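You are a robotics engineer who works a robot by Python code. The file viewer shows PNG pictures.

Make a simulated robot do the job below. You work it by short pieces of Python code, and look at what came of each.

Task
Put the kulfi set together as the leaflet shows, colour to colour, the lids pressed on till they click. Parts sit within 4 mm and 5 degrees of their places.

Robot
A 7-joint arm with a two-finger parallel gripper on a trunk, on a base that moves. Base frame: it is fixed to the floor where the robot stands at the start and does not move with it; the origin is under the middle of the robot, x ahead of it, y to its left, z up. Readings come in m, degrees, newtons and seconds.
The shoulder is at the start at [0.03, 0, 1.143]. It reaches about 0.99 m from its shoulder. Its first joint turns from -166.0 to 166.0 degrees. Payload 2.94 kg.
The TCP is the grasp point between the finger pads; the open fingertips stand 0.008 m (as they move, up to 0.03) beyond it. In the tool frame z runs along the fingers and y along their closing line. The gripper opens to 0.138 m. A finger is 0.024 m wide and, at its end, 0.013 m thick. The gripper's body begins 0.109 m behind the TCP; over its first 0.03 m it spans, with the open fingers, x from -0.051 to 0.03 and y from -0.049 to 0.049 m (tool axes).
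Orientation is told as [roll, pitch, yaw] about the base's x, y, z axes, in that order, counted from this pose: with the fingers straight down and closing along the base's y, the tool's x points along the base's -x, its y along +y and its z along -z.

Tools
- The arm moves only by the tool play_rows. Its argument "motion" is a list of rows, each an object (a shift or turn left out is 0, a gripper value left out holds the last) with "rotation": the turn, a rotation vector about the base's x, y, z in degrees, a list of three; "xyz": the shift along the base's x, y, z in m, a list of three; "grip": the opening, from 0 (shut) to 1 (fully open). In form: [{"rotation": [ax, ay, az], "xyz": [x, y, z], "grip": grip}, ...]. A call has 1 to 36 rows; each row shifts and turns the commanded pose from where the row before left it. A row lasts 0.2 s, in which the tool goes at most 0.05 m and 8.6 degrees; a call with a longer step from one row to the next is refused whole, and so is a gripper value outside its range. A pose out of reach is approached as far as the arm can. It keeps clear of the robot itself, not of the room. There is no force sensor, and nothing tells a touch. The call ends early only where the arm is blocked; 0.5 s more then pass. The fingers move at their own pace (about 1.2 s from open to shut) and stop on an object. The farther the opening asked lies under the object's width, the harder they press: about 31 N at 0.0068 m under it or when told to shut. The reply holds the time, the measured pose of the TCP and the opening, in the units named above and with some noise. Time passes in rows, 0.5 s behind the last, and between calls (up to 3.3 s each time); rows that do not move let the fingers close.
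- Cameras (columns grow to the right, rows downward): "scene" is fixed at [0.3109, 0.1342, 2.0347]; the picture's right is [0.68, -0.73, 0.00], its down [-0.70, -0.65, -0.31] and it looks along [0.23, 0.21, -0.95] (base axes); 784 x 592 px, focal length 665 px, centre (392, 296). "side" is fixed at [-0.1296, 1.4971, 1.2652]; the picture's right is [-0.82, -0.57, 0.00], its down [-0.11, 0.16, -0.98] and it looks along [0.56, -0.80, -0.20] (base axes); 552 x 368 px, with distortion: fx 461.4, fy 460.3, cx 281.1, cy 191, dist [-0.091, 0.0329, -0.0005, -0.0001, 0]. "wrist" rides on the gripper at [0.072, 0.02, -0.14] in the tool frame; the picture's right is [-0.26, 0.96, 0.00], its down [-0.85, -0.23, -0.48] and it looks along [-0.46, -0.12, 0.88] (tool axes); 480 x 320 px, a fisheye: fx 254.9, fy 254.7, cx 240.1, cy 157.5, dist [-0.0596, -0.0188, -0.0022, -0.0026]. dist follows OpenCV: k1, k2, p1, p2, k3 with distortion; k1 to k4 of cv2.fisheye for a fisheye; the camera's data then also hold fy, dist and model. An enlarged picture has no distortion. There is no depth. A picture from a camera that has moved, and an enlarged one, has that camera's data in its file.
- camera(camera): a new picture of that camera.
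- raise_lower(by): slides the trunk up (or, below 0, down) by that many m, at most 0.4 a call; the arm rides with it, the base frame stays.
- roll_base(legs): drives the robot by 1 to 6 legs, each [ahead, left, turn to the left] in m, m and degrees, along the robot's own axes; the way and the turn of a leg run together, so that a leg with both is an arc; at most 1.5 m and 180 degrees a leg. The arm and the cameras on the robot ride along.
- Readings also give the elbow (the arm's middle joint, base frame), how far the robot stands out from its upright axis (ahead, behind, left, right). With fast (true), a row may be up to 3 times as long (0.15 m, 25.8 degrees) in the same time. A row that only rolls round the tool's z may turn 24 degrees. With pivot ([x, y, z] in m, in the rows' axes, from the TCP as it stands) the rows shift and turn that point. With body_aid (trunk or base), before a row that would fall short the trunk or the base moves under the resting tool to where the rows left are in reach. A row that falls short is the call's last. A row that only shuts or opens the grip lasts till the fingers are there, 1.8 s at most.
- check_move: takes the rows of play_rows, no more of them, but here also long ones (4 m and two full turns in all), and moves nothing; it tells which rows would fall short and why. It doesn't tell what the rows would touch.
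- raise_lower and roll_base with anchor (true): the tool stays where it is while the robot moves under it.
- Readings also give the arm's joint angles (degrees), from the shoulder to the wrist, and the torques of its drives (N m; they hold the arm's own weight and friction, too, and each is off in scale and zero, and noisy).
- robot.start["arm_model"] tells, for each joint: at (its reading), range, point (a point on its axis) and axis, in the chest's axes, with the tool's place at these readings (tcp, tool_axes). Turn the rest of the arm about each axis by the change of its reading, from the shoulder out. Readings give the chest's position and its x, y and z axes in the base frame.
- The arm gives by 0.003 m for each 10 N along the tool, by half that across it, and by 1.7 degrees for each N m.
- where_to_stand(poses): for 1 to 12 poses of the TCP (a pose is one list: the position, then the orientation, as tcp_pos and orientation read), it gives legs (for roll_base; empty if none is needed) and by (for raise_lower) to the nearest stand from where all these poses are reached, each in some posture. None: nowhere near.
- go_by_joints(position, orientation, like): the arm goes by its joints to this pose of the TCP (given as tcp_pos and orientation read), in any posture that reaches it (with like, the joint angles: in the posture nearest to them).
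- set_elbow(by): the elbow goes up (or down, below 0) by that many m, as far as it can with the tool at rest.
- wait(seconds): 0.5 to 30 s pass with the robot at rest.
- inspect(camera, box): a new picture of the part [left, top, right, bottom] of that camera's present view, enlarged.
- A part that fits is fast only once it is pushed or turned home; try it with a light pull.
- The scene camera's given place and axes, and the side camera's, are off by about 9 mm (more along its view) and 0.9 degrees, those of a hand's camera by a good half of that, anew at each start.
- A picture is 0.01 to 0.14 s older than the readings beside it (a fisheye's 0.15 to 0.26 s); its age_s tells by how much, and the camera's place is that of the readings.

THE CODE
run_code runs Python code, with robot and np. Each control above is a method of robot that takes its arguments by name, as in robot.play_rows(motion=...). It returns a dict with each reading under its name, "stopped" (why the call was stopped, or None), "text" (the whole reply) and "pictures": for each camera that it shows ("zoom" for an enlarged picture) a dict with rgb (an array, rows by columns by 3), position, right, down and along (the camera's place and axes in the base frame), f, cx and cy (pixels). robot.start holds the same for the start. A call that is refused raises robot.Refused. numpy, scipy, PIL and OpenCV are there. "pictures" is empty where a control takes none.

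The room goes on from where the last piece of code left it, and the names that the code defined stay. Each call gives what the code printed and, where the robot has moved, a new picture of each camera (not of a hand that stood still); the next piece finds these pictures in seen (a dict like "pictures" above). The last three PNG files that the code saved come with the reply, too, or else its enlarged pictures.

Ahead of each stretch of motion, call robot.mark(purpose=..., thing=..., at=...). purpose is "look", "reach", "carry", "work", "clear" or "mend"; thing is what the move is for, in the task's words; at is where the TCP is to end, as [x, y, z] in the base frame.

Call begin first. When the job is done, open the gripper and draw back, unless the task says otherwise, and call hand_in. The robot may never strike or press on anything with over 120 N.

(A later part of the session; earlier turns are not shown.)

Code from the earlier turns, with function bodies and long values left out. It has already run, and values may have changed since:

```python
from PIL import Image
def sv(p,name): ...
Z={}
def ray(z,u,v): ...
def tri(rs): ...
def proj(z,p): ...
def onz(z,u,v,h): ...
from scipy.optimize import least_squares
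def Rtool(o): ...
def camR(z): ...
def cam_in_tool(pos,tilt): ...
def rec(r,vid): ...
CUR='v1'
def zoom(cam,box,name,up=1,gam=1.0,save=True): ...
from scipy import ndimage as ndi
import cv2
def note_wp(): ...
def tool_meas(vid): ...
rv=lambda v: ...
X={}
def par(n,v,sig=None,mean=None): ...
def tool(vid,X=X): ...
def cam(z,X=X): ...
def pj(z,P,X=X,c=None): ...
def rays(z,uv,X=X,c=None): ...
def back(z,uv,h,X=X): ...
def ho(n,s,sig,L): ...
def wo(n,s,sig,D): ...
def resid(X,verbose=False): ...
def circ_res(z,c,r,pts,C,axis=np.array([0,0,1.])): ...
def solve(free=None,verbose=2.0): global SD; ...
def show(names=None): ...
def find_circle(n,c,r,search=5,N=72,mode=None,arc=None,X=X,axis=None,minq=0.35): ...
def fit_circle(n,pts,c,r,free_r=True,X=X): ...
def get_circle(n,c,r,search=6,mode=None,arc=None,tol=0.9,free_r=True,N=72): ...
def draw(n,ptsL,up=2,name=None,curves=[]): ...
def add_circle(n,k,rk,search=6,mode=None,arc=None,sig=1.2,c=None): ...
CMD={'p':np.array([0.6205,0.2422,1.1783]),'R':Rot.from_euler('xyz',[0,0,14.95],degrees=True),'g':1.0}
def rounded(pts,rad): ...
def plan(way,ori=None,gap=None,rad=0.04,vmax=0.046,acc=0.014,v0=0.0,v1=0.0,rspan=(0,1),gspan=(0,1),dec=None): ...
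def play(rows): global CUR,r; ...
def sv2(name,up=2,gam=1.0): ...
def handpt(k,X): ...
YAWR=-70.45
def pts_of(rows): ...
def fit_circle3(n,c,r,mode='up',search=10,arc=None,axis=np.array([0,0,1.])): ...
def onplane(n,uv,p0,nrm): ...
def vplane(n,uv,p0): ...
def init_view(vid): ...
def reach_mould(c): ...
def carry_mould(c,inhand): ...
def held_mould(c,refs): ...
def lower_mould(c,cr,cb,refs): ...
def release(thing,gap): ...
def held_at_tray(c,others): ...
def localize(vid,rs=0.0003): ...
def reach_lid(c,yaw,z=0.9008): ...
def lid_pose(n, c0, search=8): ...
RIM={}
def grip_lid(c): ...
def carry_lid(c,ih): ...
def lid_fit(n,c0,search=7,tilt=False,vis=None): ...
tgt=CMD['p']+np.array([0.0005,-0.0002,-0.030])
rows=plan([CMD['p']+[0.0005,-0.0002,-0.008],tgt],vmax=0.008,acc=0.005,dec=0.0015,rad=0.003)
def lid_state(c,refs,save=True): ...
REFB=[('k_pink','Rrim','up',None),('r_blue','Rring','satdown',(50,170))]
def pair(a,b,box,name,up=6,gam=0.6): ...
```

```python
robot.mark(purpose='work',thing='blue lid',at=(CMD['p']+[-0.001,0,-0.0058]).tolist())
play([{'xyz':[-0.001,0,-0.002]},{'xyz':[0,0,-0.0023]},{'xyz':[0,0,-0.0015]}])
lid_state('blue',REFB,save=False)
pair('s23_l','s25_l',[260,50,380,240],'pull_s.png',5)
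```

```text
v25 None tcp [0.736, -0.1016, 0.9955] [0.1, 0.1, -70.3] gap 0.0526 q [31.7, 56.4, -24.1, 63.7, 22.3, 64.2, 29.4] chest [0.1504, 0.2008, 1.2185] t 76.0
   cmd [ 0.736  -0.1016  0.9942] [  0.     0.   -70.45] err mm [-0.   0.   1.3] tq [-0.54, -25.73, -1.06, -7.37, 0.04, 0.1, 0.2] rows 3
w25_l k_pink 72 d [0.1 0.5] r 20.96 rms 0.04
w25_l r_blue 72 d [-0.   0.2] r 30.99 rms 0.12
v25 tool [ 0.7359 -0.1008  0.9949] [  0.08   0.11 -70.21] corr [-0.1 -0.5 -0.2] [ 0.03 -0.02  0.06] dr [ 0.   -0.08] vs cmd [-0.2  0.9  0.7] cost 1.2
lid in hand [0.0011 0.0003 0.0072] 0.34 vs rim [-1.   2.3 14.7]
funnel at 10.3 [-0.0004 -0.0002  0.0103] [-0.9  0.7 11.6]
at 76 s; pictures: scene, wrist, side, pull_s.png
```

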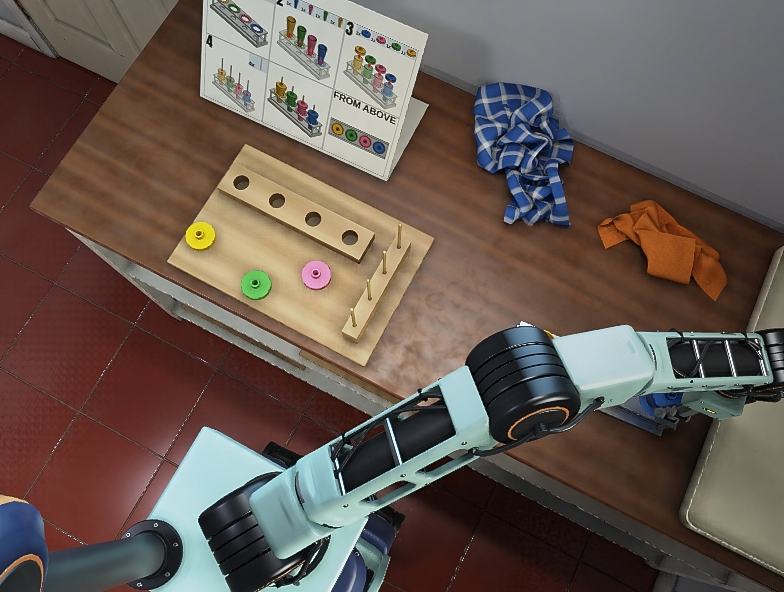

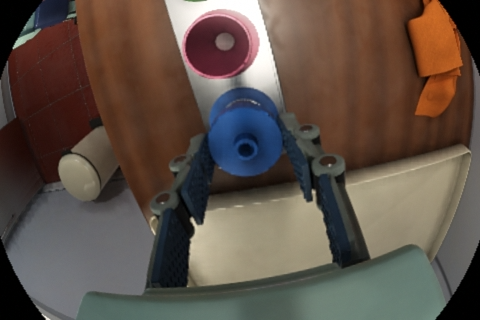

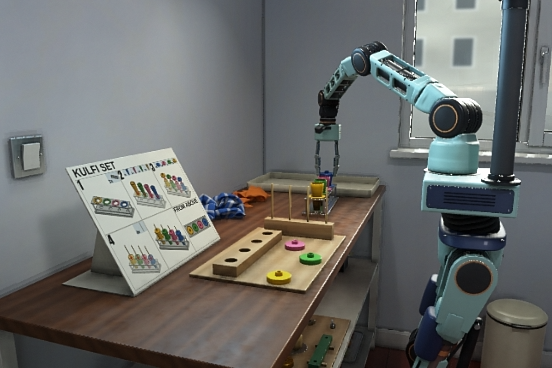

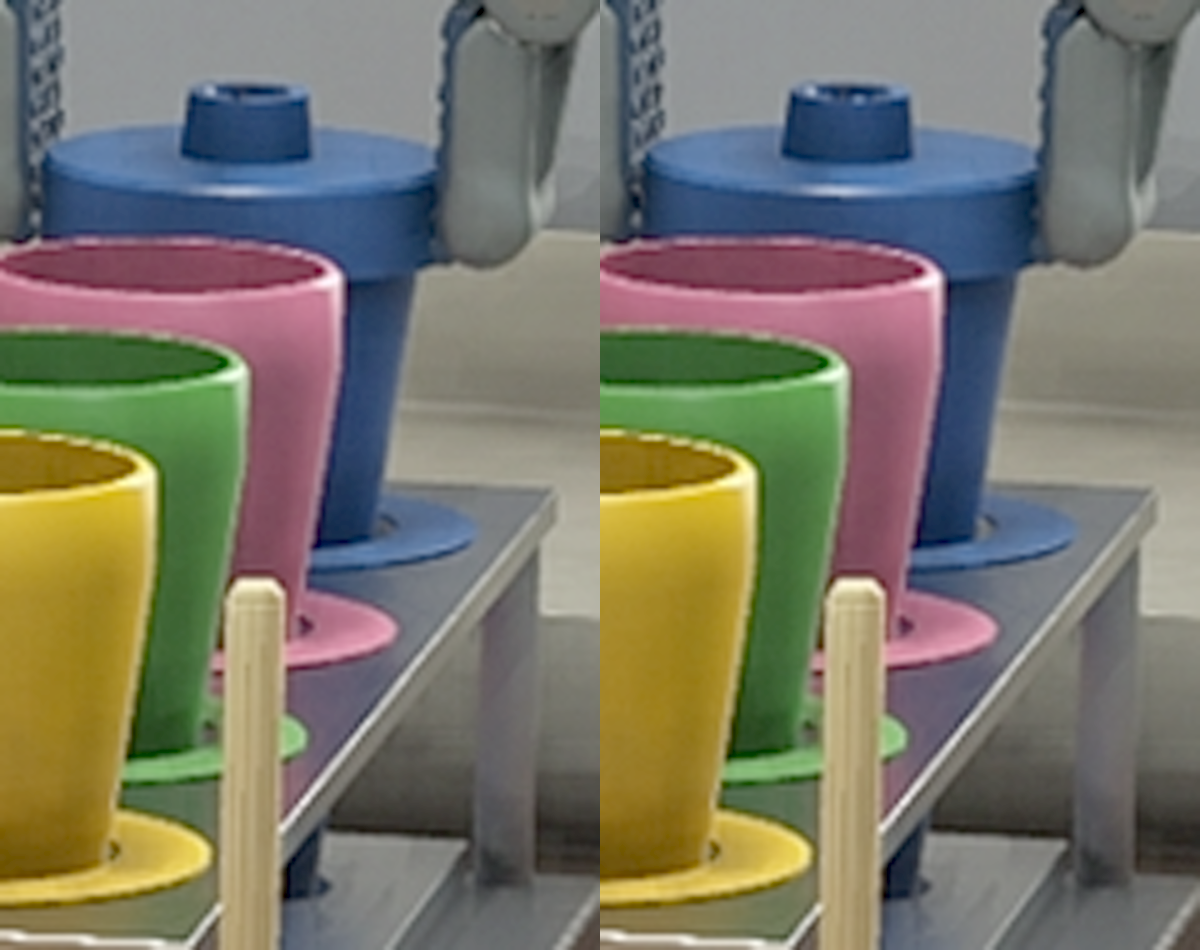

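```python
release('blue lid',0.070)
TT=np.array([-0.2554,0.9668])
def over_sticks(rows,band=0.045):
    P=np.vstack([CMD['p'],pts_of(rows)]); Q=np.vstack([np.linspace(a,b,8) for a,b in zip(P[:-1],P[1:])])
    return Q[np.abs((Q[:,:2]-X['s2'][:2])@TT)<band][:,2].min()
rows=reach_lid('pink',YAWR,0.9005); print(over_sticks(rows)); assert over_sticks(rows)>1.06
play(rows)
def at_lid(c,others=[]):
    n='w%s_l'%CUR[1:]; zoom('wrist',[175,60,325,200],n,2); init_view(CUR); add_circle(n,'l_'+c,'Rfun',12,'up',sig=2.0)
    for o,box in others:
        zoom('wrist',box,n+o,save=False); add_circle(n+o,'l_'+o,'Rfun',9,'up',sig=2.0)
    p,R=localize(CUR,0.0001); ih=R.T@(X['l_'+c]-p); print('lid in hand',ih.round(4)); return ih
ih=at_lid('pink')
```

```text
v26 None tcp [0.7356, -0.1013, 0.9948] [0.1, 0.1, -70.3] gap 0.0696 q [31.7, 56.4, -24.0, 63.8, 22.3, 64.1, 29.4] chest [0.1505, 0.2007, 1.2184] t 76.8
   cmd [ 0.736  -0.1016  0.9942] [  0.     0.   -70.45] err mm [-0.4  0.3  0.6] tq [-0.56, -27.97, -1.21, -7.41, 0.0, 0.09, 0.19] rows 1
every row is in reach
1.0696022691374019
v27 None tcp [0.5075, 0.4862, 0.9007] [0.1, 0.1, -70.3] gap 0.0696 q [-35.0, 39.6, -11.5, 116.3, 17.3, 25.6, 95.4] chest [0.1506, 0.2008, 1.2182] t 81.7
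   cmd [0.5085 0.4866 0.9005] [  0.     0.   -70.45] err mm [-1.  -0.4  0.2] tq [-0.36, -20.76, 0.38, -4.36, 0.01, 0.0, 0.14] rows 23
w27_l l_pink 56 d [-0.   1.2] r 5.47 rms 0.08
v27 tool [0.508  0.4863 0.9006] [ 1.000e-02  4.000e-02 -7.026e+01] corr [ 0.  -1.   0.4] [-0. -0. -0.] dr [-0.01] vs cmd [-0.5 -0.3  0.1] cost 1.6
lid in hand [0.0002 0.0006 0.0106]
at 82 s; pictures: scene, wrist, side, w27_l.png
```

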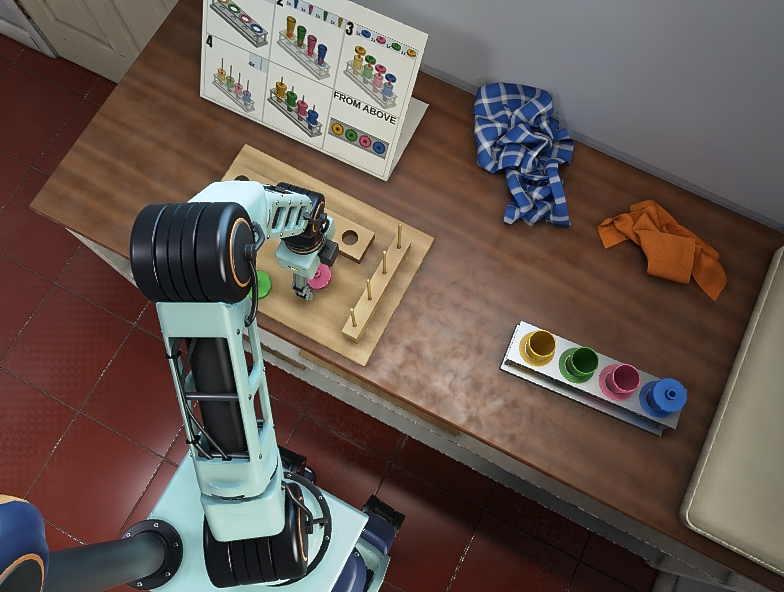

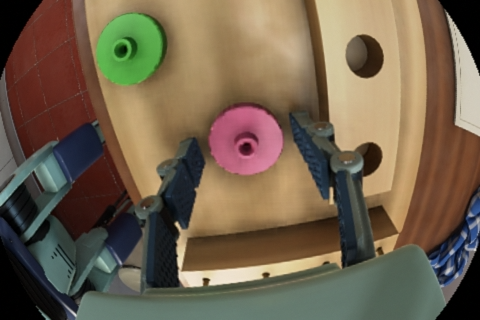

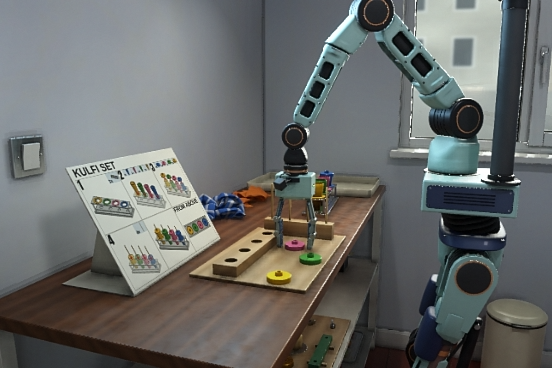

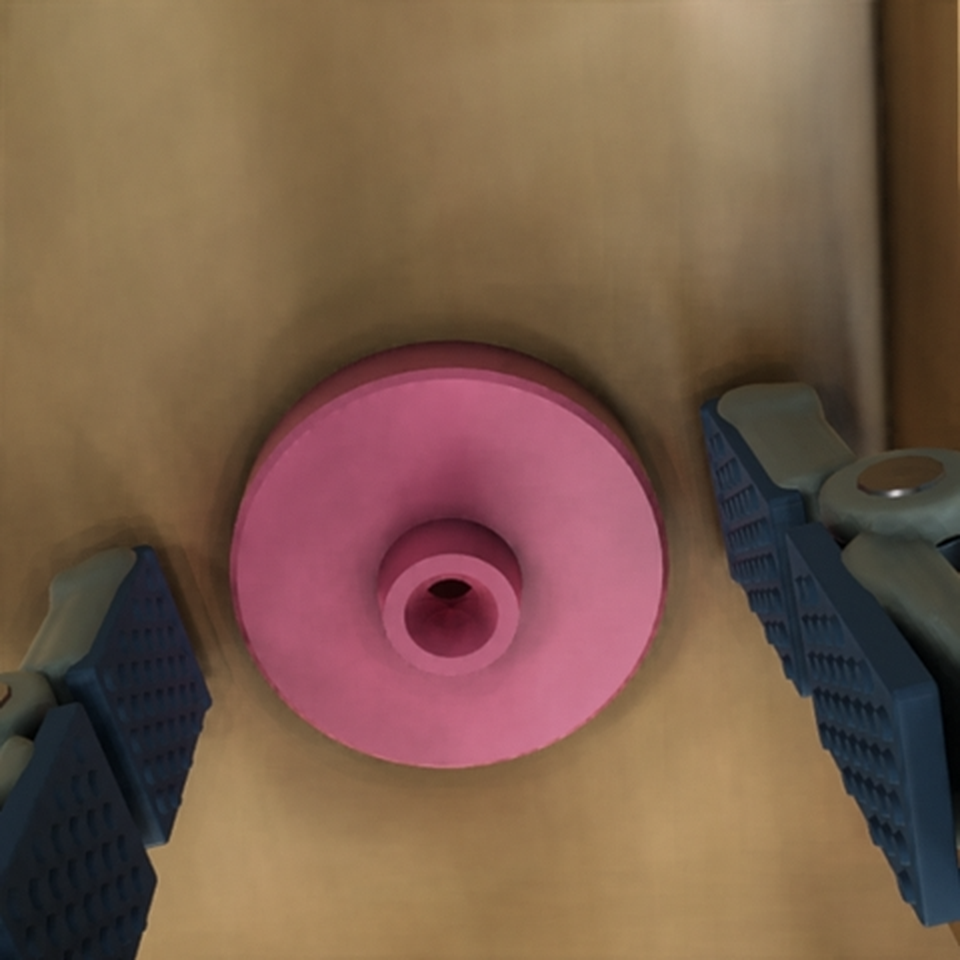

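```python
grip_lid('pink')
carry_lid('pink',ih)
REFP=[('k_green','Rrim','up',None),('r_pink','Rring','satdown',(50,170))]
p,R=lid_state('pink',REFP)
```

```text
v28 None tcp [0.5074, 0.4862, 0.901] [0.1, 0.1, -70.3] gap 0.0536 q [-35.0, 39.6, -11.5, 116.4, 17.3, 25.6, 95.4] chest [0.1505, 0.2007, 1.2182] t 82.5
   cmd [0.5085 0.4866 0.9005] [  0.     0.   -70.45] err mm [-1.1 -0.4  0.5] tq [-0.64, -20.27, 0.28, -4.4, -0.01, 0.02, 0.19] rows 1
every row is in reach
over sticks [[0.538 0.41  1.079]
 [0.555 0.368 1.078]]
v29 None tcp [0.7124, -0.0335, 1.0243] [0.1, 0.1, -70.3] gap 0.0536 q [23.3, 46.1, -25.8, 79.1, 21.4, 59.7, 32.1] chest [0.1506, 0.2008, 1.2182] t 87.4
   cmd [ 0.7108 -0.0337  1.024 ] [  0.     0.   -70.45] err mm [1.6 0.2 0.3] tq [-0.52, -25.21, -1.45, -7.36, -0.07, 0.21, 0.22] rows 22
w29_l k_green 72 d [0.6 0.6] r 20.91 rms 0.05
w29_l r_pink 72 d [0.3 0.1] r 31.05 rms 0.19
v29 tool [ 0.7119 -0.034   1.0242] [ 7.00e-02  1.00e-01 -7.02e+01] corr [-0.5 -0.5 -0.1] [ 0.03 -0.02  0.11] dr [-0.03 -0.08] vs cmd [ 1.1 -0.3  0.2] cost 3.0
lid in hand [-0.0003  0.0001  0.0089] 0.24 vs rim [ 0.8 -0.9 42.4]
funnel at 10.3 [-0.0009 -0.0001  0.0103] [ 0.9 -1.5 40.9]
at 87 s; pictures: scene, wrist, side, w29_l.png, s29_l.png
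```

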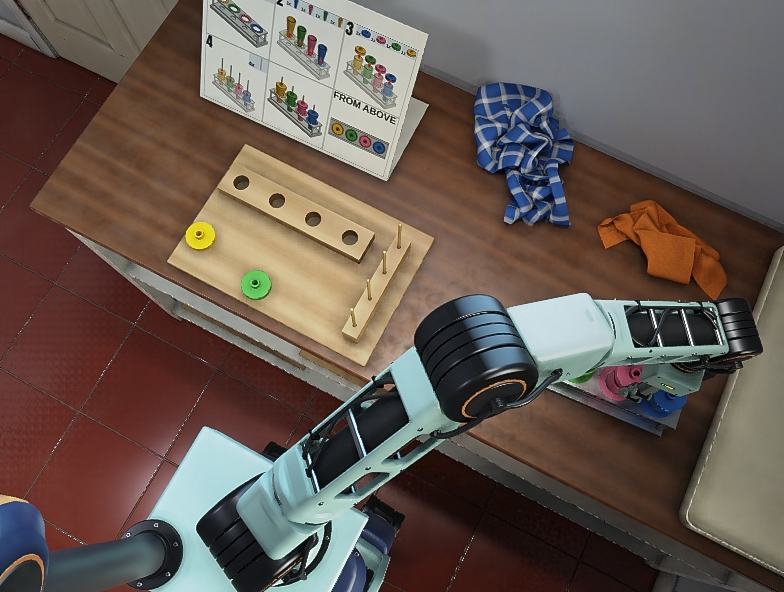

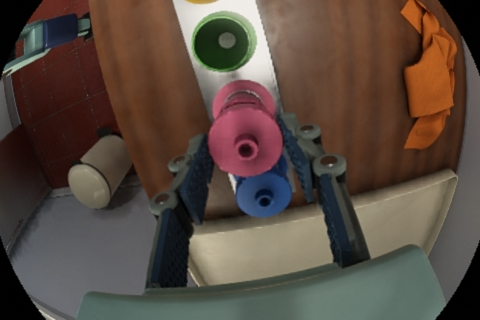

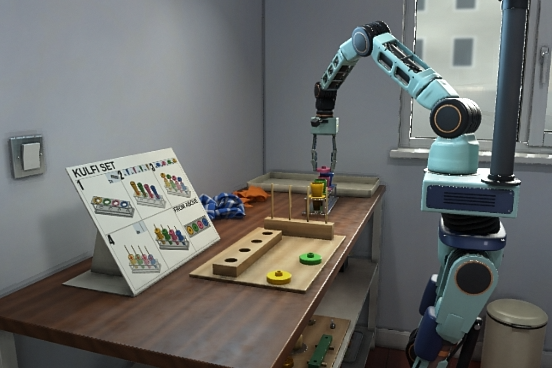

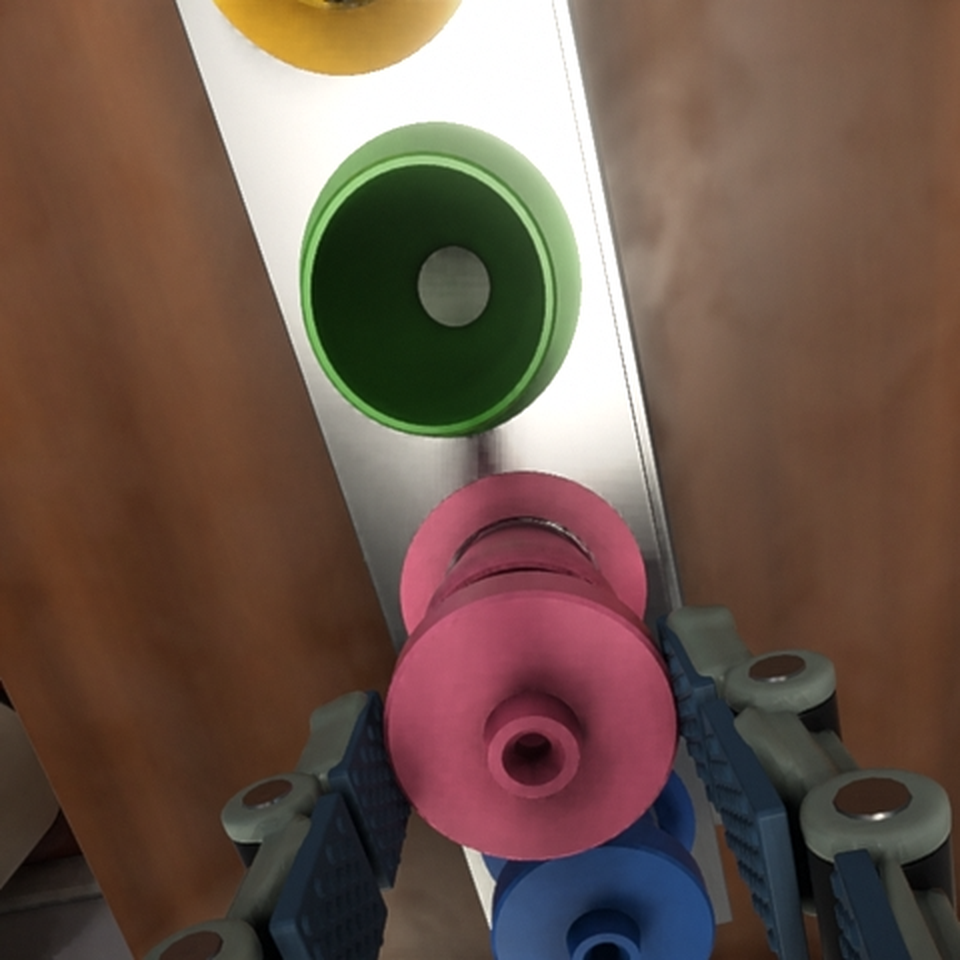

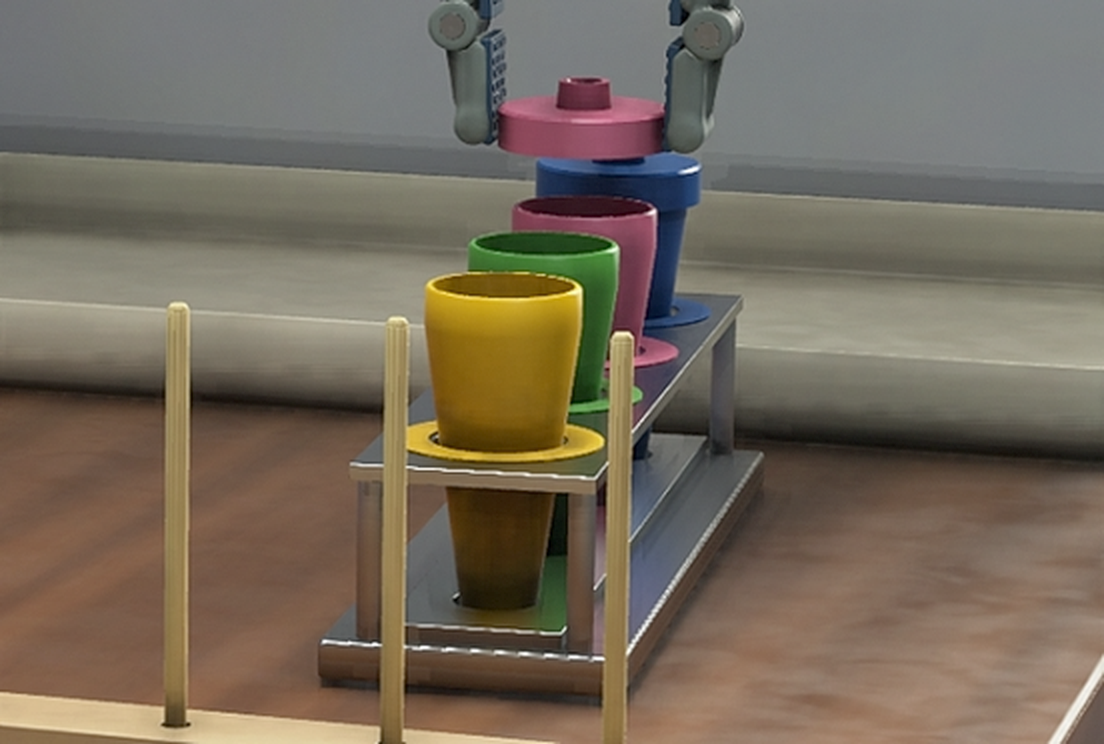

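```python
def press_lid(c,off,h,refs,over=0.0085):
    d=np.r_[-np.array(off)/1000,0]; seat=CMD['p']+d-[0,0,(h-11.7)/1000]
    rows=plan([CMD['p']+d-[0,0,0.008],seat],vmax=0.008,acc=0.005,dec=0.0015,rad=0.003,v1=0.0025)
    rows+=[{'xyz':[0,0,-over*f]} for f in(0.35,0.35,0.3)]
    robot.mark(purpose='work',thing=c+' lid',at=(seat-[0,0,over]).tolist())
    play(rows); return lid_state(c,refs)
press_lid('pink',(0.8,-1.1),41.0,REFP); VP=CUR[1:]
```

```text
v30 None tcp [0.7111, -0.033, 0.9945] [0.4, -0.1, -70.2] gap 0.0536 q [23.8, 48.1, -24.8, 80.7, 22.4, 55.8, 31.3] chest [0.1485, 0.2004, 1.2191] t 89.4
   cmd [ 0.71   -0.0326  0.9862] [  0.     0.   -70.45] err mm [ 1.1 -0.4  8.3] tq [-1.02, -13.81, 0.04, -3.12, -0.07, 0.09, 0.23] rows 9
w30_l k_green 72 d [0.4 0.6] r 20.92 rms 0.07
w30_l r_pink 72 d [0.4 0. ] r 31.2 rms 0.14
v30 tool [ 0.7106 -0.0326  0.9946] [  0.44  -0.16 -70.19] corr [-0.3 -0.5 -0.1] [ 0.03 -0.01  0.05] dr [-0.03 -0.07] vs cmd [ 0.6 -0.   8.4] cost 1.7
lid in hand [-0.      0.0002  0.0084] 0.43 vs rim [-0.4  0.8 13.2]
funnel at 10.3 [-0.0009 -0.      0.0103] [-0.3 -0.1 11.3]
at 89 s; pictures: scene, wrist, side, w30_l.png, s30_l.png
```

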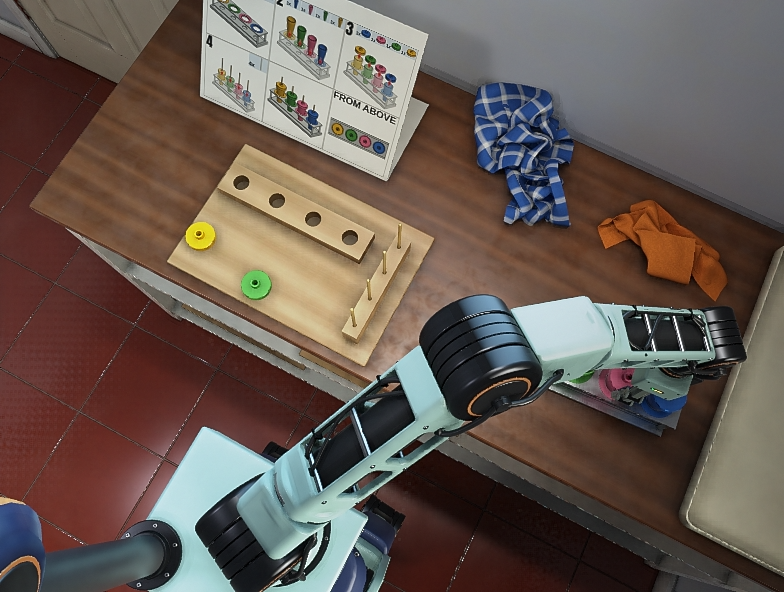

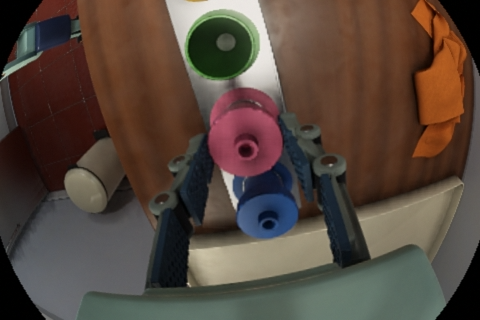

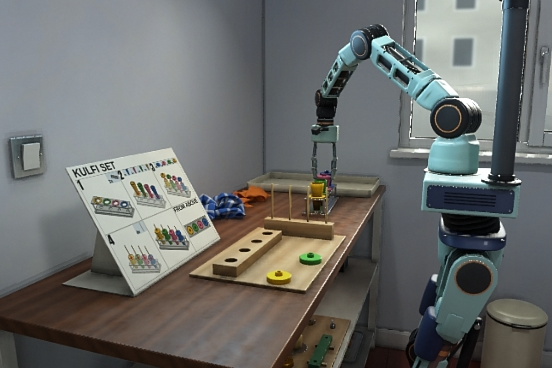

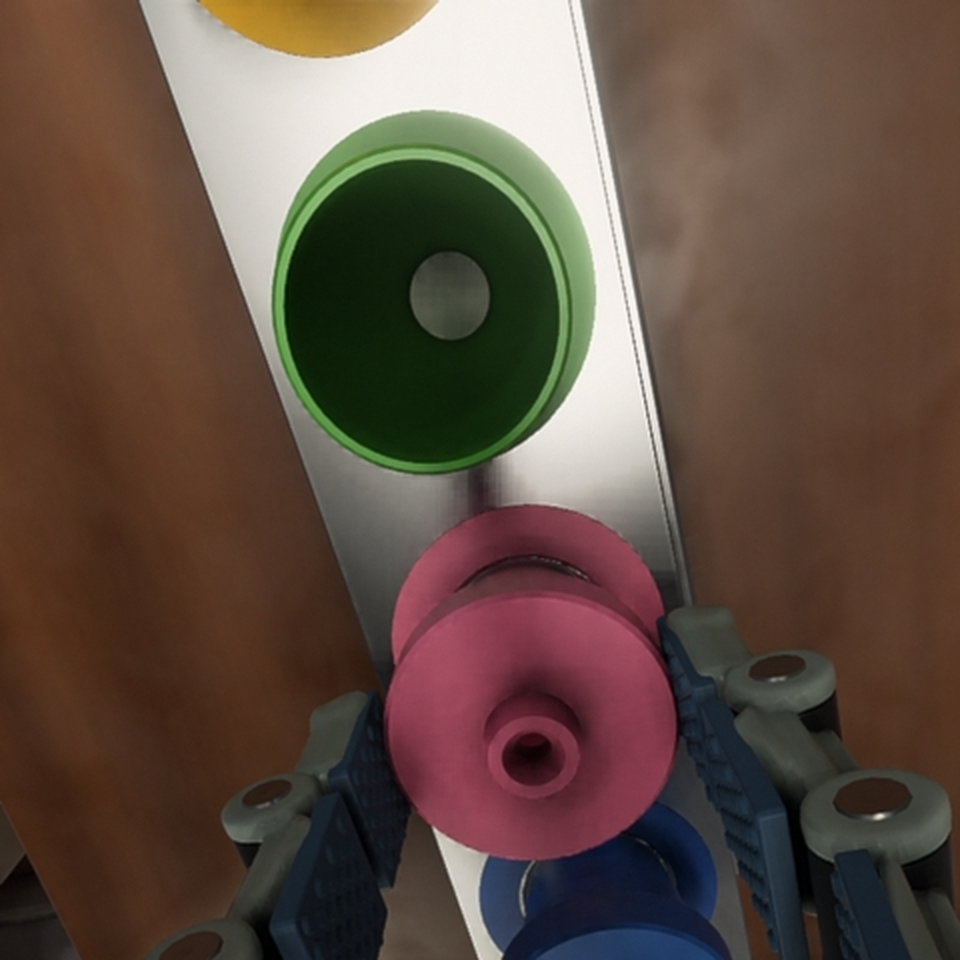

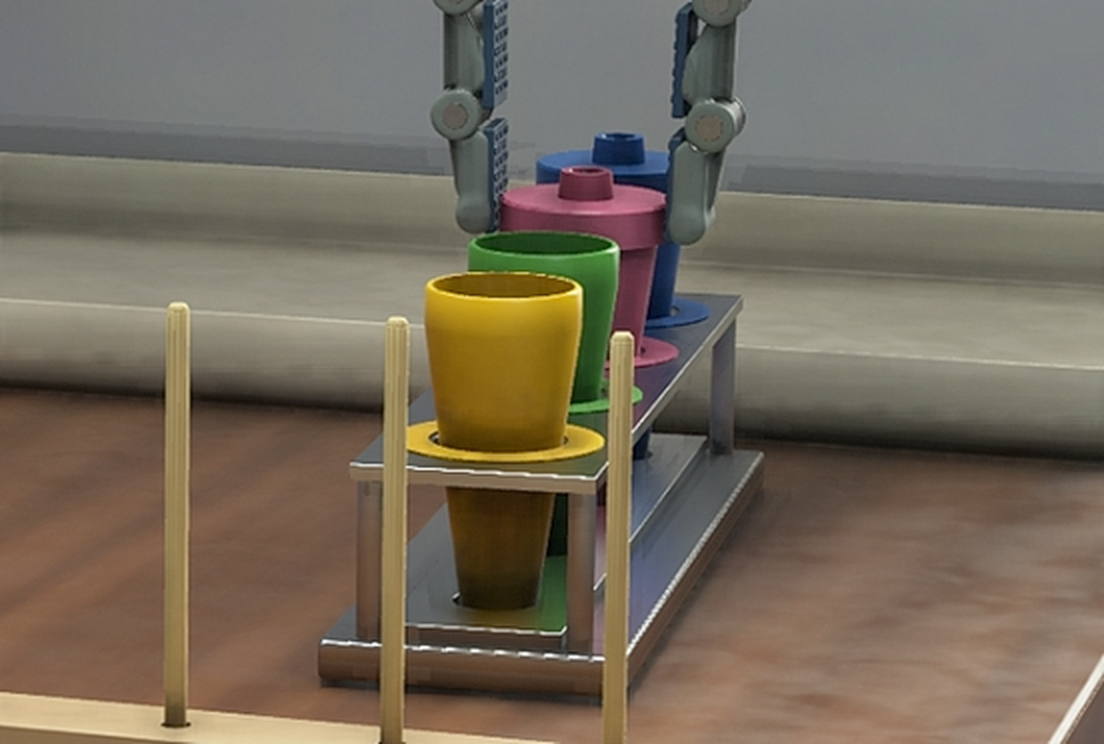

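```python
def edge_x(n,row,x0,w=5):
    img=ndi.gaussian_filter(Z[n]['rgb'].astype(float),(1.0,0.6,0)); xs=np.arange(x0-w,x0+w,0.1)
    v=np.array([ndi.map_coordinates(img[:,:,k],[np.full_like(xs,row),xs],order=3) for k in range(3)]).T
    g=np.linalg.norm(np.gradient(v,axis=0),axis=1); return xs[np.argmax(g)]
def pull_check(c,refs,lift=0.013):
    a=CUR[1:]; pa,Ra=tool(CUR)
    robot.mark(purpose='work',thing=c+' lid',at=(CMD['p']+[0,0,lift]).tolist())
    play([{'xyz':[0,0,lift*f]} for f in(0.31,0.38,0.31)])
    pb,Rb=lid_state(c,refs,save=False); b=CUR[1:]; print('moved',((pb-pa)*1000).round(1))
    u,v=pj(Z['s%s_l'%a],RIM[c])[0].astype(int)
    pair('s%s_l'%a,'s%s_l'%b,[u-60,v-35,u+60,min(v+175,372)],'pull_s.png',5)
    z=Z['s%s_l'%a]; nn=np.array(z['right']); 
    for dz in(0.018,0.025,0.032,0.039):
        rad=0.0228-0.135*(dz-0.012); q=pj(z,RIM[c]+nn*rad-[0,0,dz])[0]
        print('right edge',dz,round(edge_x('s%s_l'%a,q[1],q[0]),1),round(edge_x('s%s_l'%b,q[1],q[0]),1))
    print('lid shift px',(pj(z,pb+Rb@[0,0,0.02])-pj(z,pa+Ra@[0,0,0.02])).round(1),'mould mid shift if fast',(pj(z,pb+Rb@[0,0,0.05])-pj(z,pa+Ra@[0,0,0.05])).round(1))
pull_check('pink',REFP)
```

```text
v31 None tcp [0.7119, -0.0334, 0.999] [0.0, 0.1, -70.3] gap 0.0536 q [23.6, 47.7, -25.0, 80.5, 22.1, 56.7, 31.5] chest [0.15, 0.2008, 1.2176] t 90.4
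   cmd [ 0.71   -0.0326  0.9992] [  0.     0.   -70.45] err mm [ 1.9 -0.8 -0.2] tq [-0.72, -25.25, -1.37, -7.08, 0.0, 0.1, 0.18] rows 3
w31_l k_green 71 d [ 0.7 -0.1] r 21.11 rms 0.04
w31_l r_pink 72 d [ 0.7 -1.2] r 31.43 rms 0.17
v31 tool [ 0.7105 -0.0319  0.9983] [ 2.000e-02  1.200e-01 -7.022e+01] corr [-0.6  0.1 -0.6] [ 0.06 -0.02  0.1 ] dr [ 0.09 -0.13] vs cmd [ 0.5  0.7 -0.9] cost 4.2
lid in hand [-0.0002  0.0001  0.0087] 0.26 vs rim [-0.6  1.3 16.6]
funnel at 10.3 [-0.0009 -0.0001  0.0103] [-0.5  0.6 15. ]
moved [-0.1  0.7  3.7]
right edge 0.018 327.0 326.5
right edge 0.025 325.4 324.7
right edge 0.032 323.5 323.2
right edge 0.039 321.6 321.5
lid shift px [[-0.1 -5.6]] mould mid shift if fast [[ 0.2 -5.5]]
at 90 s; pictures: scene, wrist, side, pull_s.png
```

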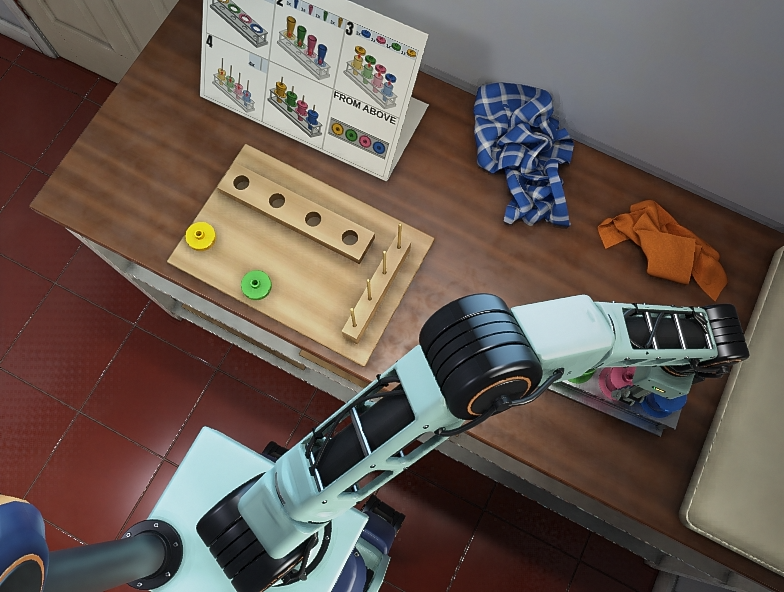

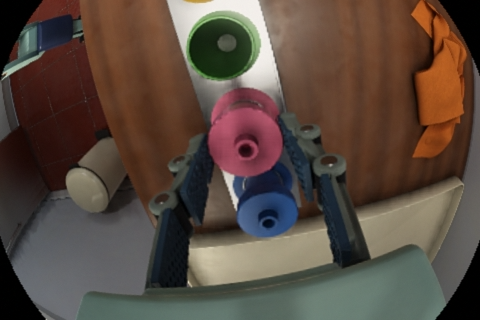

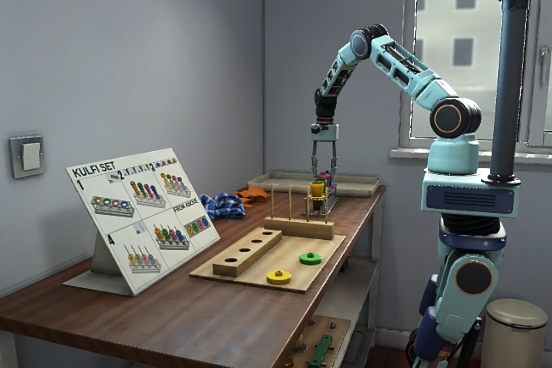

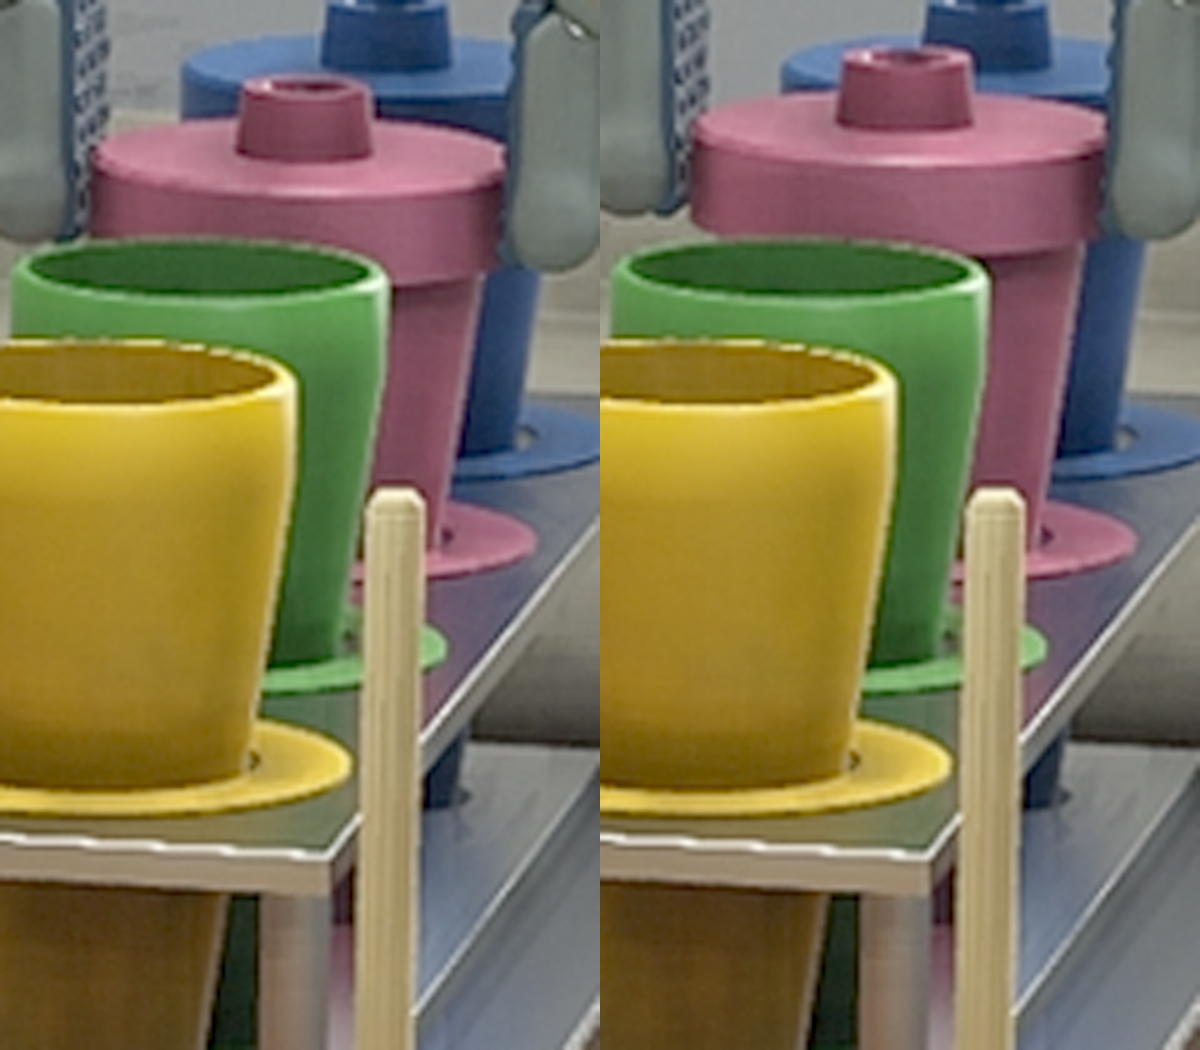

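```python
def reg(a,b,box,init=(0,0),freey=True):
    A=ndi.gaussian_filter(Z[a]['rgb'].astype(float),(0.7,0.7,0));B=ndi.gaussian_filter(Z[b]['rgb'].astype(float),(0.7,0.7,0))
    yy,xx=np.mgrid[box[1]:box[3],box[0]:box[2]]
    def f(x):
        v=np.array([ndi.map_coordinates(B[:,:,k],[yy+(x[1] if freey else init[1]),xx+x[0]],order=3) for k in range(3)])
        return (v*x[2]-A[yy,xx].transpose(2,0,1)).ravel()
    s=least_squares(f,[init[0],init[1],1.0],loss='soft_l1',f_scale=5,diff_step=None,x_scale=[1,1,0.1]); return s.x.round(2),round(np.abs(s.fun).mean(),2)
u,v=pj(Z['s30_l'],RIM['pink'])[0].astype(int); print(u,v)
print('lid',reg('s30_l','s31_l',[u-11,v-15,u+12,v+12],(0,-6)),'finger',reg('s30_l','s31_l',[u+46,v-20,u+66,v+10],(0,-6)))
for y in range(v+24,v+66,8):
    x=int(round(edge_x('s30_l',y+4,u+36-0.17*(y-v-18),3)))
    print(y-v,x,reg('s30_l','s31_l',[x-3,y,x+4,y+8],(0,0),False))
pair('w30_l','w31_l',[185,235,345,335],'pull_w.png',4)
zoom('scene',[580,350,660,420],'c31_p');
```

```text
292 103
lid (array([-0.54, -5.98,  0.93]), np.float64(3.89)) finger (array([ 0.12, -6.47,  0.99]), np.float64(1.24))
24 327 (array([-0.65,  0.  ,  0.83]), np.float64(3.74))
32 326 (array([-0.52,  0.  ,  0.93]), np.float64(0.94))
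40 325 (array([-0.49,  0.62,  0.96]), np.float64(1.62))
48 323 (array([-0.4 ,  0.31,  0.98]), np.float64(1.56))
56 322 (array([-0.35,  0.08,  1.  ]), np.float64(1.43))
64 317 (array([-0.03,  0.  ,  0.98]), np.float64(2.19))
at 90 s; pictures: pull_w.png, c31_p.png
```

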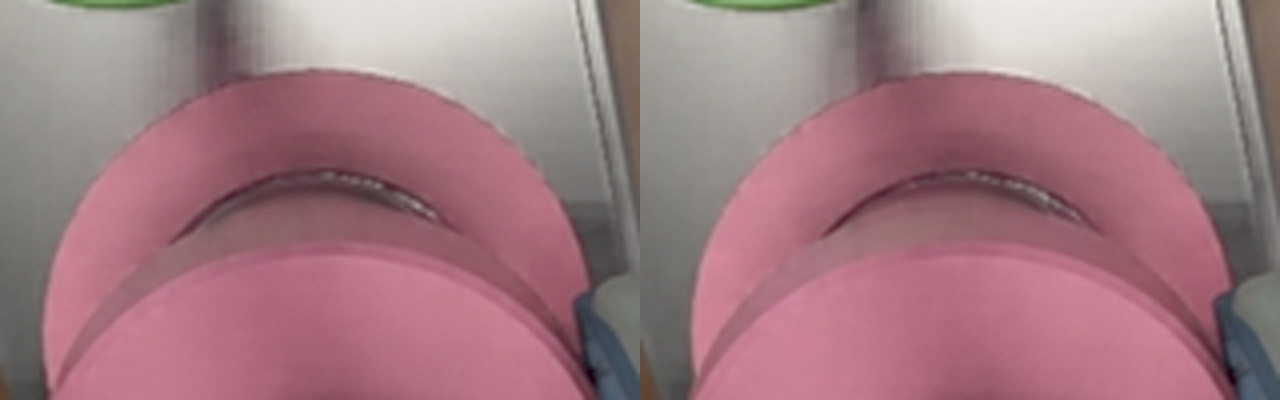

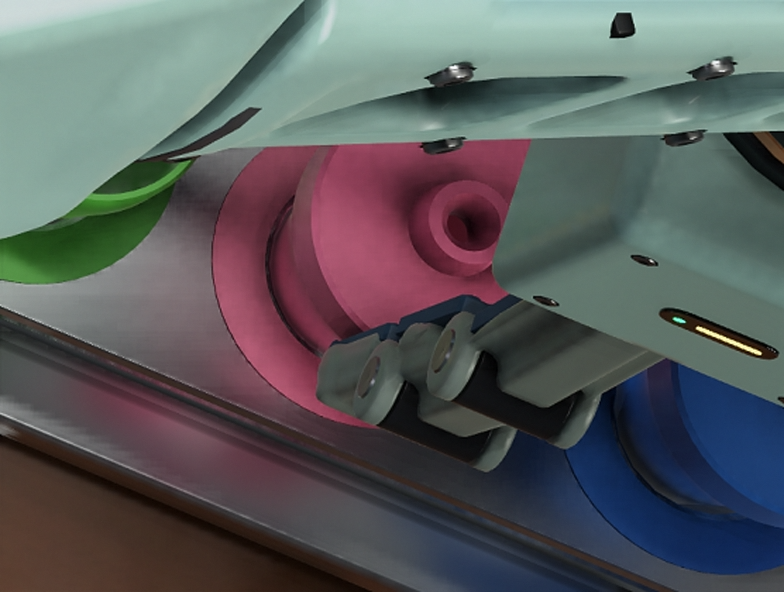

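```python
for y in range(v+24,v+60,8):
    x=int(round(edge_x('s30_l',y+4,u+36-0.17*(y-v-18),3)))
    print(y-v,x,'29>30',reg('s29_l','s30_l',[x-3,y,x+4,y+8],(0,0),False)[0][0],'29>31',reg('s29_l','s31_l',[x-3,y,x+4,y+8],(0,0),False)[0][0],'edges',[round(edge_x(n,y+4,x,3),2) for n in('s29_l','s30_l','s31_l')])
ims=[cv2.resize(Z[n]['rgb'][225:275,285:325],None,fx=10,fy=10,interpolation=cv2.INTER_CUBIC) for n in('s29_l','s30_l','s31_l')]
Image.fromarray((255*(np.hstack(ims)/255.)**0.5).astype('uint8')).save('bot.png')
```

```text
24 327 29>30 0.68 29>31 0.07 edges [np.float64(326.4), np.float64(327.1), np.float64(326.4)]
32 326 29>30 0.64 29>31 0.12 edges [np.float64(325.3), np.float64(325.7), np.float64(325.4)]
40 325 29>30 0.63 29>31 0.14 edges [np.float64(323.8), np.float64(324.5), np.float64(323.9)]
48 323 29>30 0.62 29>31 0.21 edges [np.float64(322.5), np.float64(323.2), np.float64(322.7)]
56 322 29>30 0.65 29>31 0.29 edges [np.float64(321.3), np.float64(321.7), np.float64(321.5)]
at 90 s; pictures: bot.png
```

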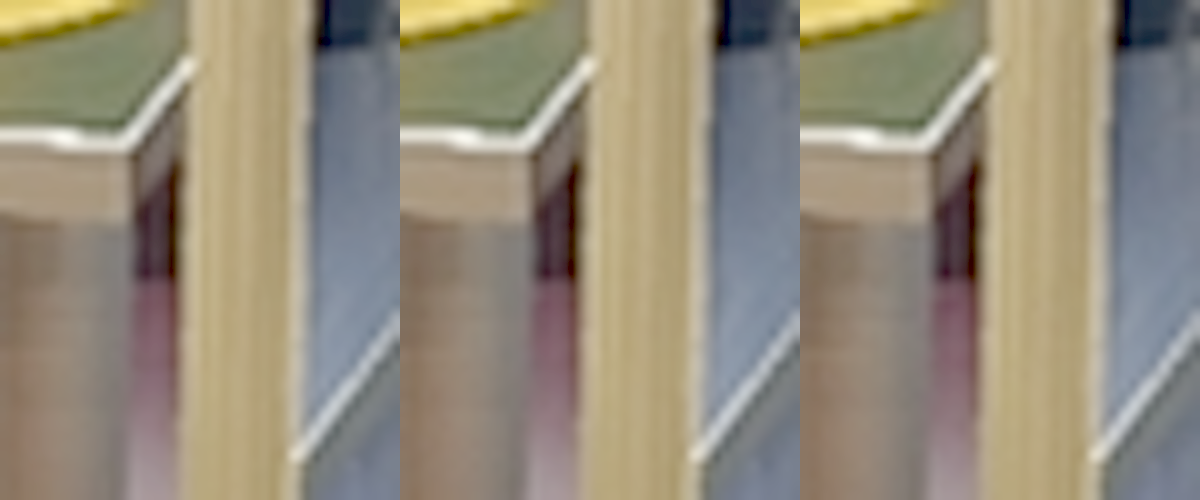

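```python
robot.mark(purpose='work',thing='pink lid',at=(CMD['p']+[0,0,0.005]).tolist())
play([{'xyz':[0,0,0.0025]},{'xyz':[0,0,0.0025]}])
pb,Rb=lid_state('pink',REFP,save=False)
print('finger',reg('s30_l','s32_l',[u+46,v-20,u+66,v+10],(0,-14)))
for y in range(v+24,v+60,8):
    x=int(round(edge_x('s30_l',y+4,u+36-0.17*(y-v-18),3)))
    print(y-v,'edges',[round(edge_x(n,y+4,x-1,3),2) for n in('s29_l','s30_l','s31_l','s32_l')])
pair('s30_l','s32_l',[u-60,v-35,u+60,v+175],'pull_s.png',5)
```

```text
v32 None tcp [0.7106, -0.0325, 1.0048] [0.0, 0.1, -70.3] gap 0.0536 q [23.5, 47.3, -25.2, 80.3, 21.8, 57.3, 31.7] chest [0.15, 0.2009, 1.2177] t 91.2
   cmd [ 0.71   -0.0326  1.0042] [  0.     0.   -70.45] err mm [0.6 0.1 0.6] tq [-0.48, -24.7, -1.41, -7.07, -0.05, 0.09, 0.16] rows 2
w32_l k_green 69 d [0.2 0.1] r 21.13 rms 0.04
w32_l r_pink 72 d [ 0.3 -1. ] r 31.51 rms 0.15
v32 tool [ 0.7108 -0.0318  1.0041] [ 5.00e-02  1.10e-01 -7.02e+01] corr [-0.2 -0.1 -0.7] [ 0.05 -0.02  0.08] dr [ 0.11 -0.12] vs cmd [ 0.7  0.8 -0.1] cost 3.4
lid in hand [-0.0002  0.0001  0.0087] 0.24 vs rim [-0.4  1.4 22.4]
funnel at 10.3 [-0.0009 -0.0001  0.0103] [-0.3  0.7 20.8]
finger (array([ -0.72, -15.26,   0.98]), np.float64(1.56))
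24 edges [np.float64(326.4), np.float64(327.1), np.float64(326.4), np.float64(324.4)]
32 edges [np.float64(325.3), np.float64(325.7), np.float64(325.4), np.float64(323.1)]
40 edges [np.float64(323.8), np.float64(324.5), np.float64(323.9), np.float64(321.7)]
48 edges [np.float64(322.5), np.float64(323.2), np.float64(322.7), np.float64(320.5)]
56 edges [np.float64(321.3), np.float64(321.7), np.float64(321.5), np.float64(319.0)]
at 91 s; pictures: scene, wrist, side, pull_s.png
```

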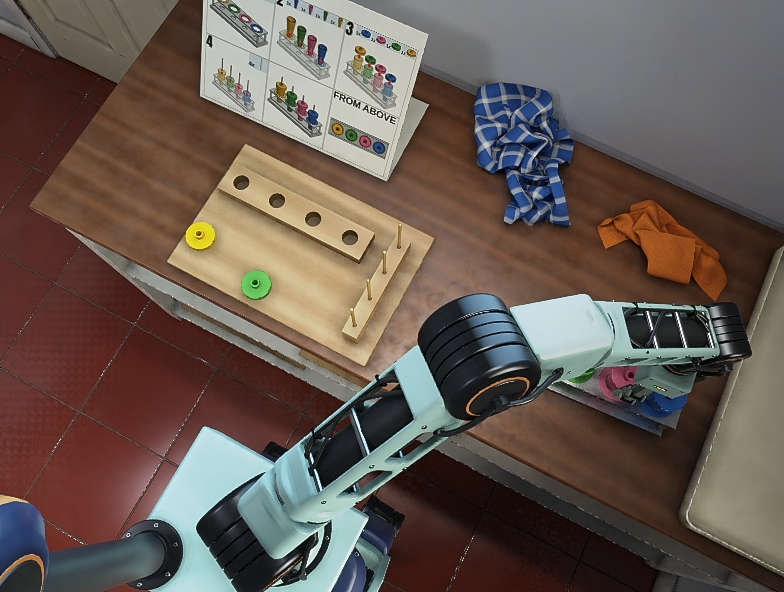

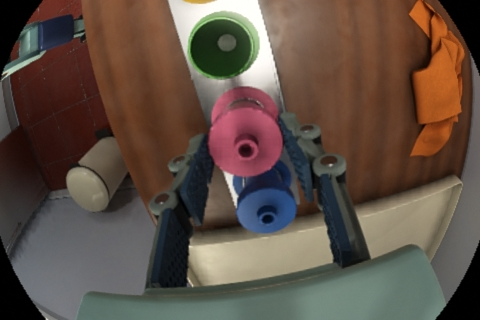

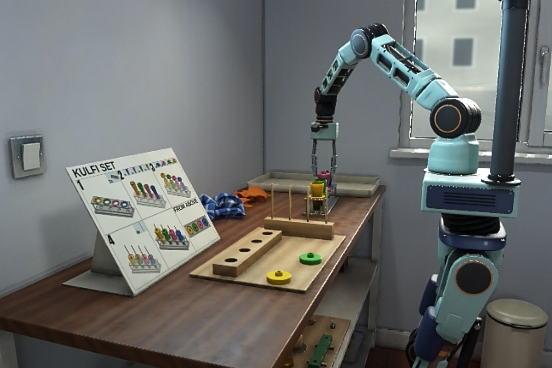

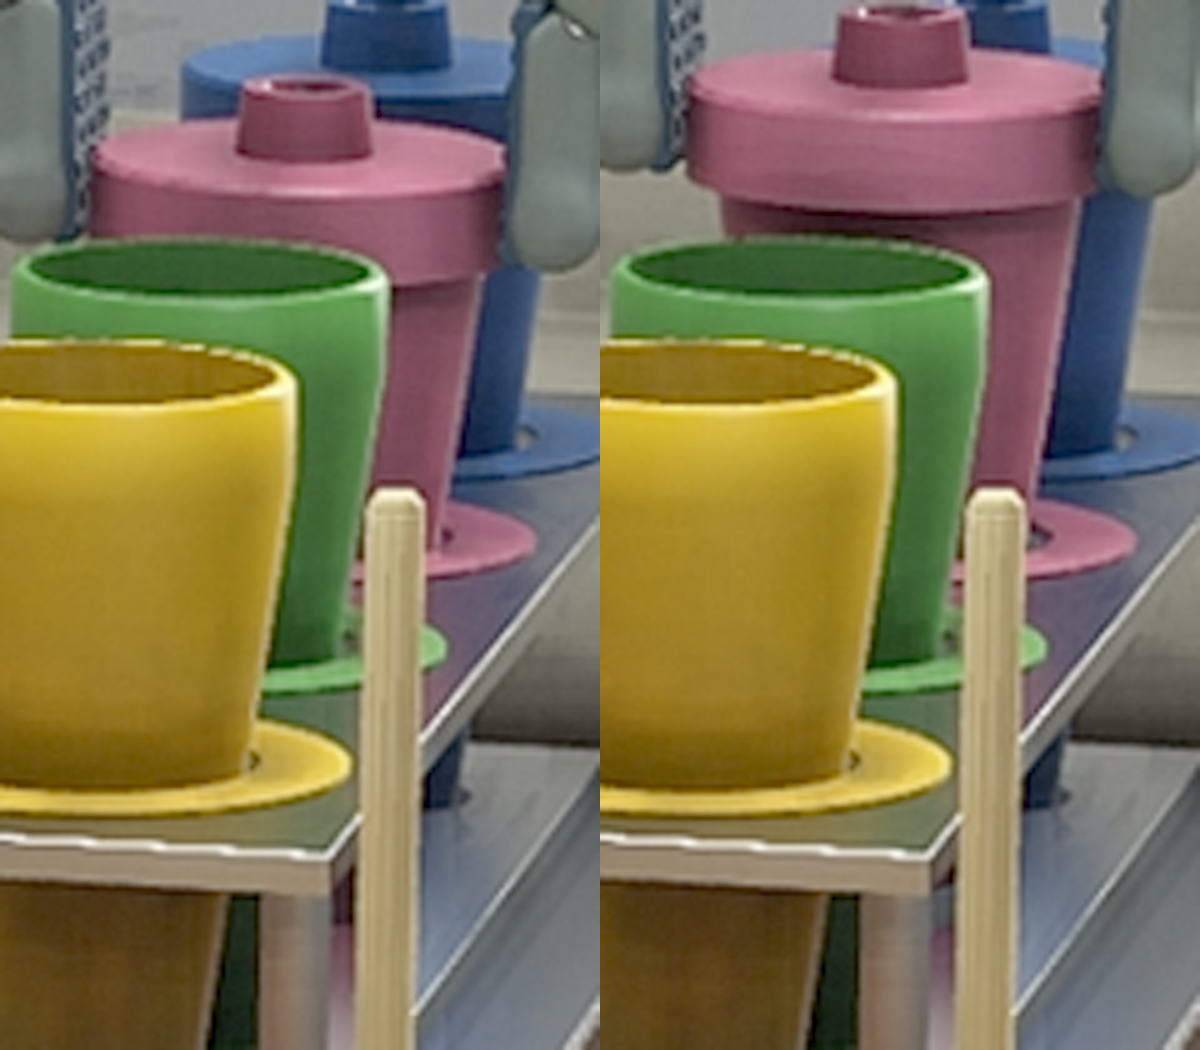

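```python
def set_back(c,refs,dz,lat):
    robot.mark(purpose='work',thing=c+' lid',at=(CMD['p']+[lat[0],lat[1],-dz]).tolist())
    fr=(0.15,0.3,0.3,0.17,0.08) if dz>0.007 else (0.35,0.4,0.25)
    play([{'xyz':[lat[0]*(i==0),lat[1]*(i==0),-dz*f]} for i,f in enumerate(fr)])
    return lid_state(c,refs,save=False)
set_back('pink',REFP,0.0102,(0.0004,-0.0004))
pair('s30_l','s%s_l'%CUR[1:],[u-60,v-35,u+60,v+175],'pull_s.png',4)
```

```text
v33 None tcp [0.7124, -0.0322, 0.9963] [0.0, 0.1, -70.3] gap 0.0536 q [23.7, 48.2, -24.9, 80.3, 22.2, 56.4, 31.5] chest [0.1498, 0.2009, 1.2177] t 92.3
   cmd [ 0.7104 -0.033   0.994 ] [  0.     0.   -70.45] err mm [2.  0.8 2.3] tq [-0.3, -22.74, -0.86, -6.81, 0.06, -0.08, 0.18] rows 5
w33_l k_green 71 d [0.9 1. ] r 20.98 rms 0.07
w33_l r_pink 72 d [0.7 0.4] r 31.15 rms 0.15
v33 tool [ 0.7114 -0.0327  0.9951] [ 5.000e-02  1.100e-01 -7.023e+01] corr [-0.8 -1.  -0.2] [ 0.04 -0.02  0.11] dr [ 0.02 -0.09] vs cmd [0.9 0.3 1.1] cost 4.1
lid in hand [-0.0001  0.0001  0.0086] 0.28 vs rim [ 0.2  0.6 13.5]
funnel at 10.3 [-0.0009 -0.0001  0.0103] [ 0.3 -0.2 11.8]
at 92 s; pictures: scene, wrist, side, pull_s.png
```

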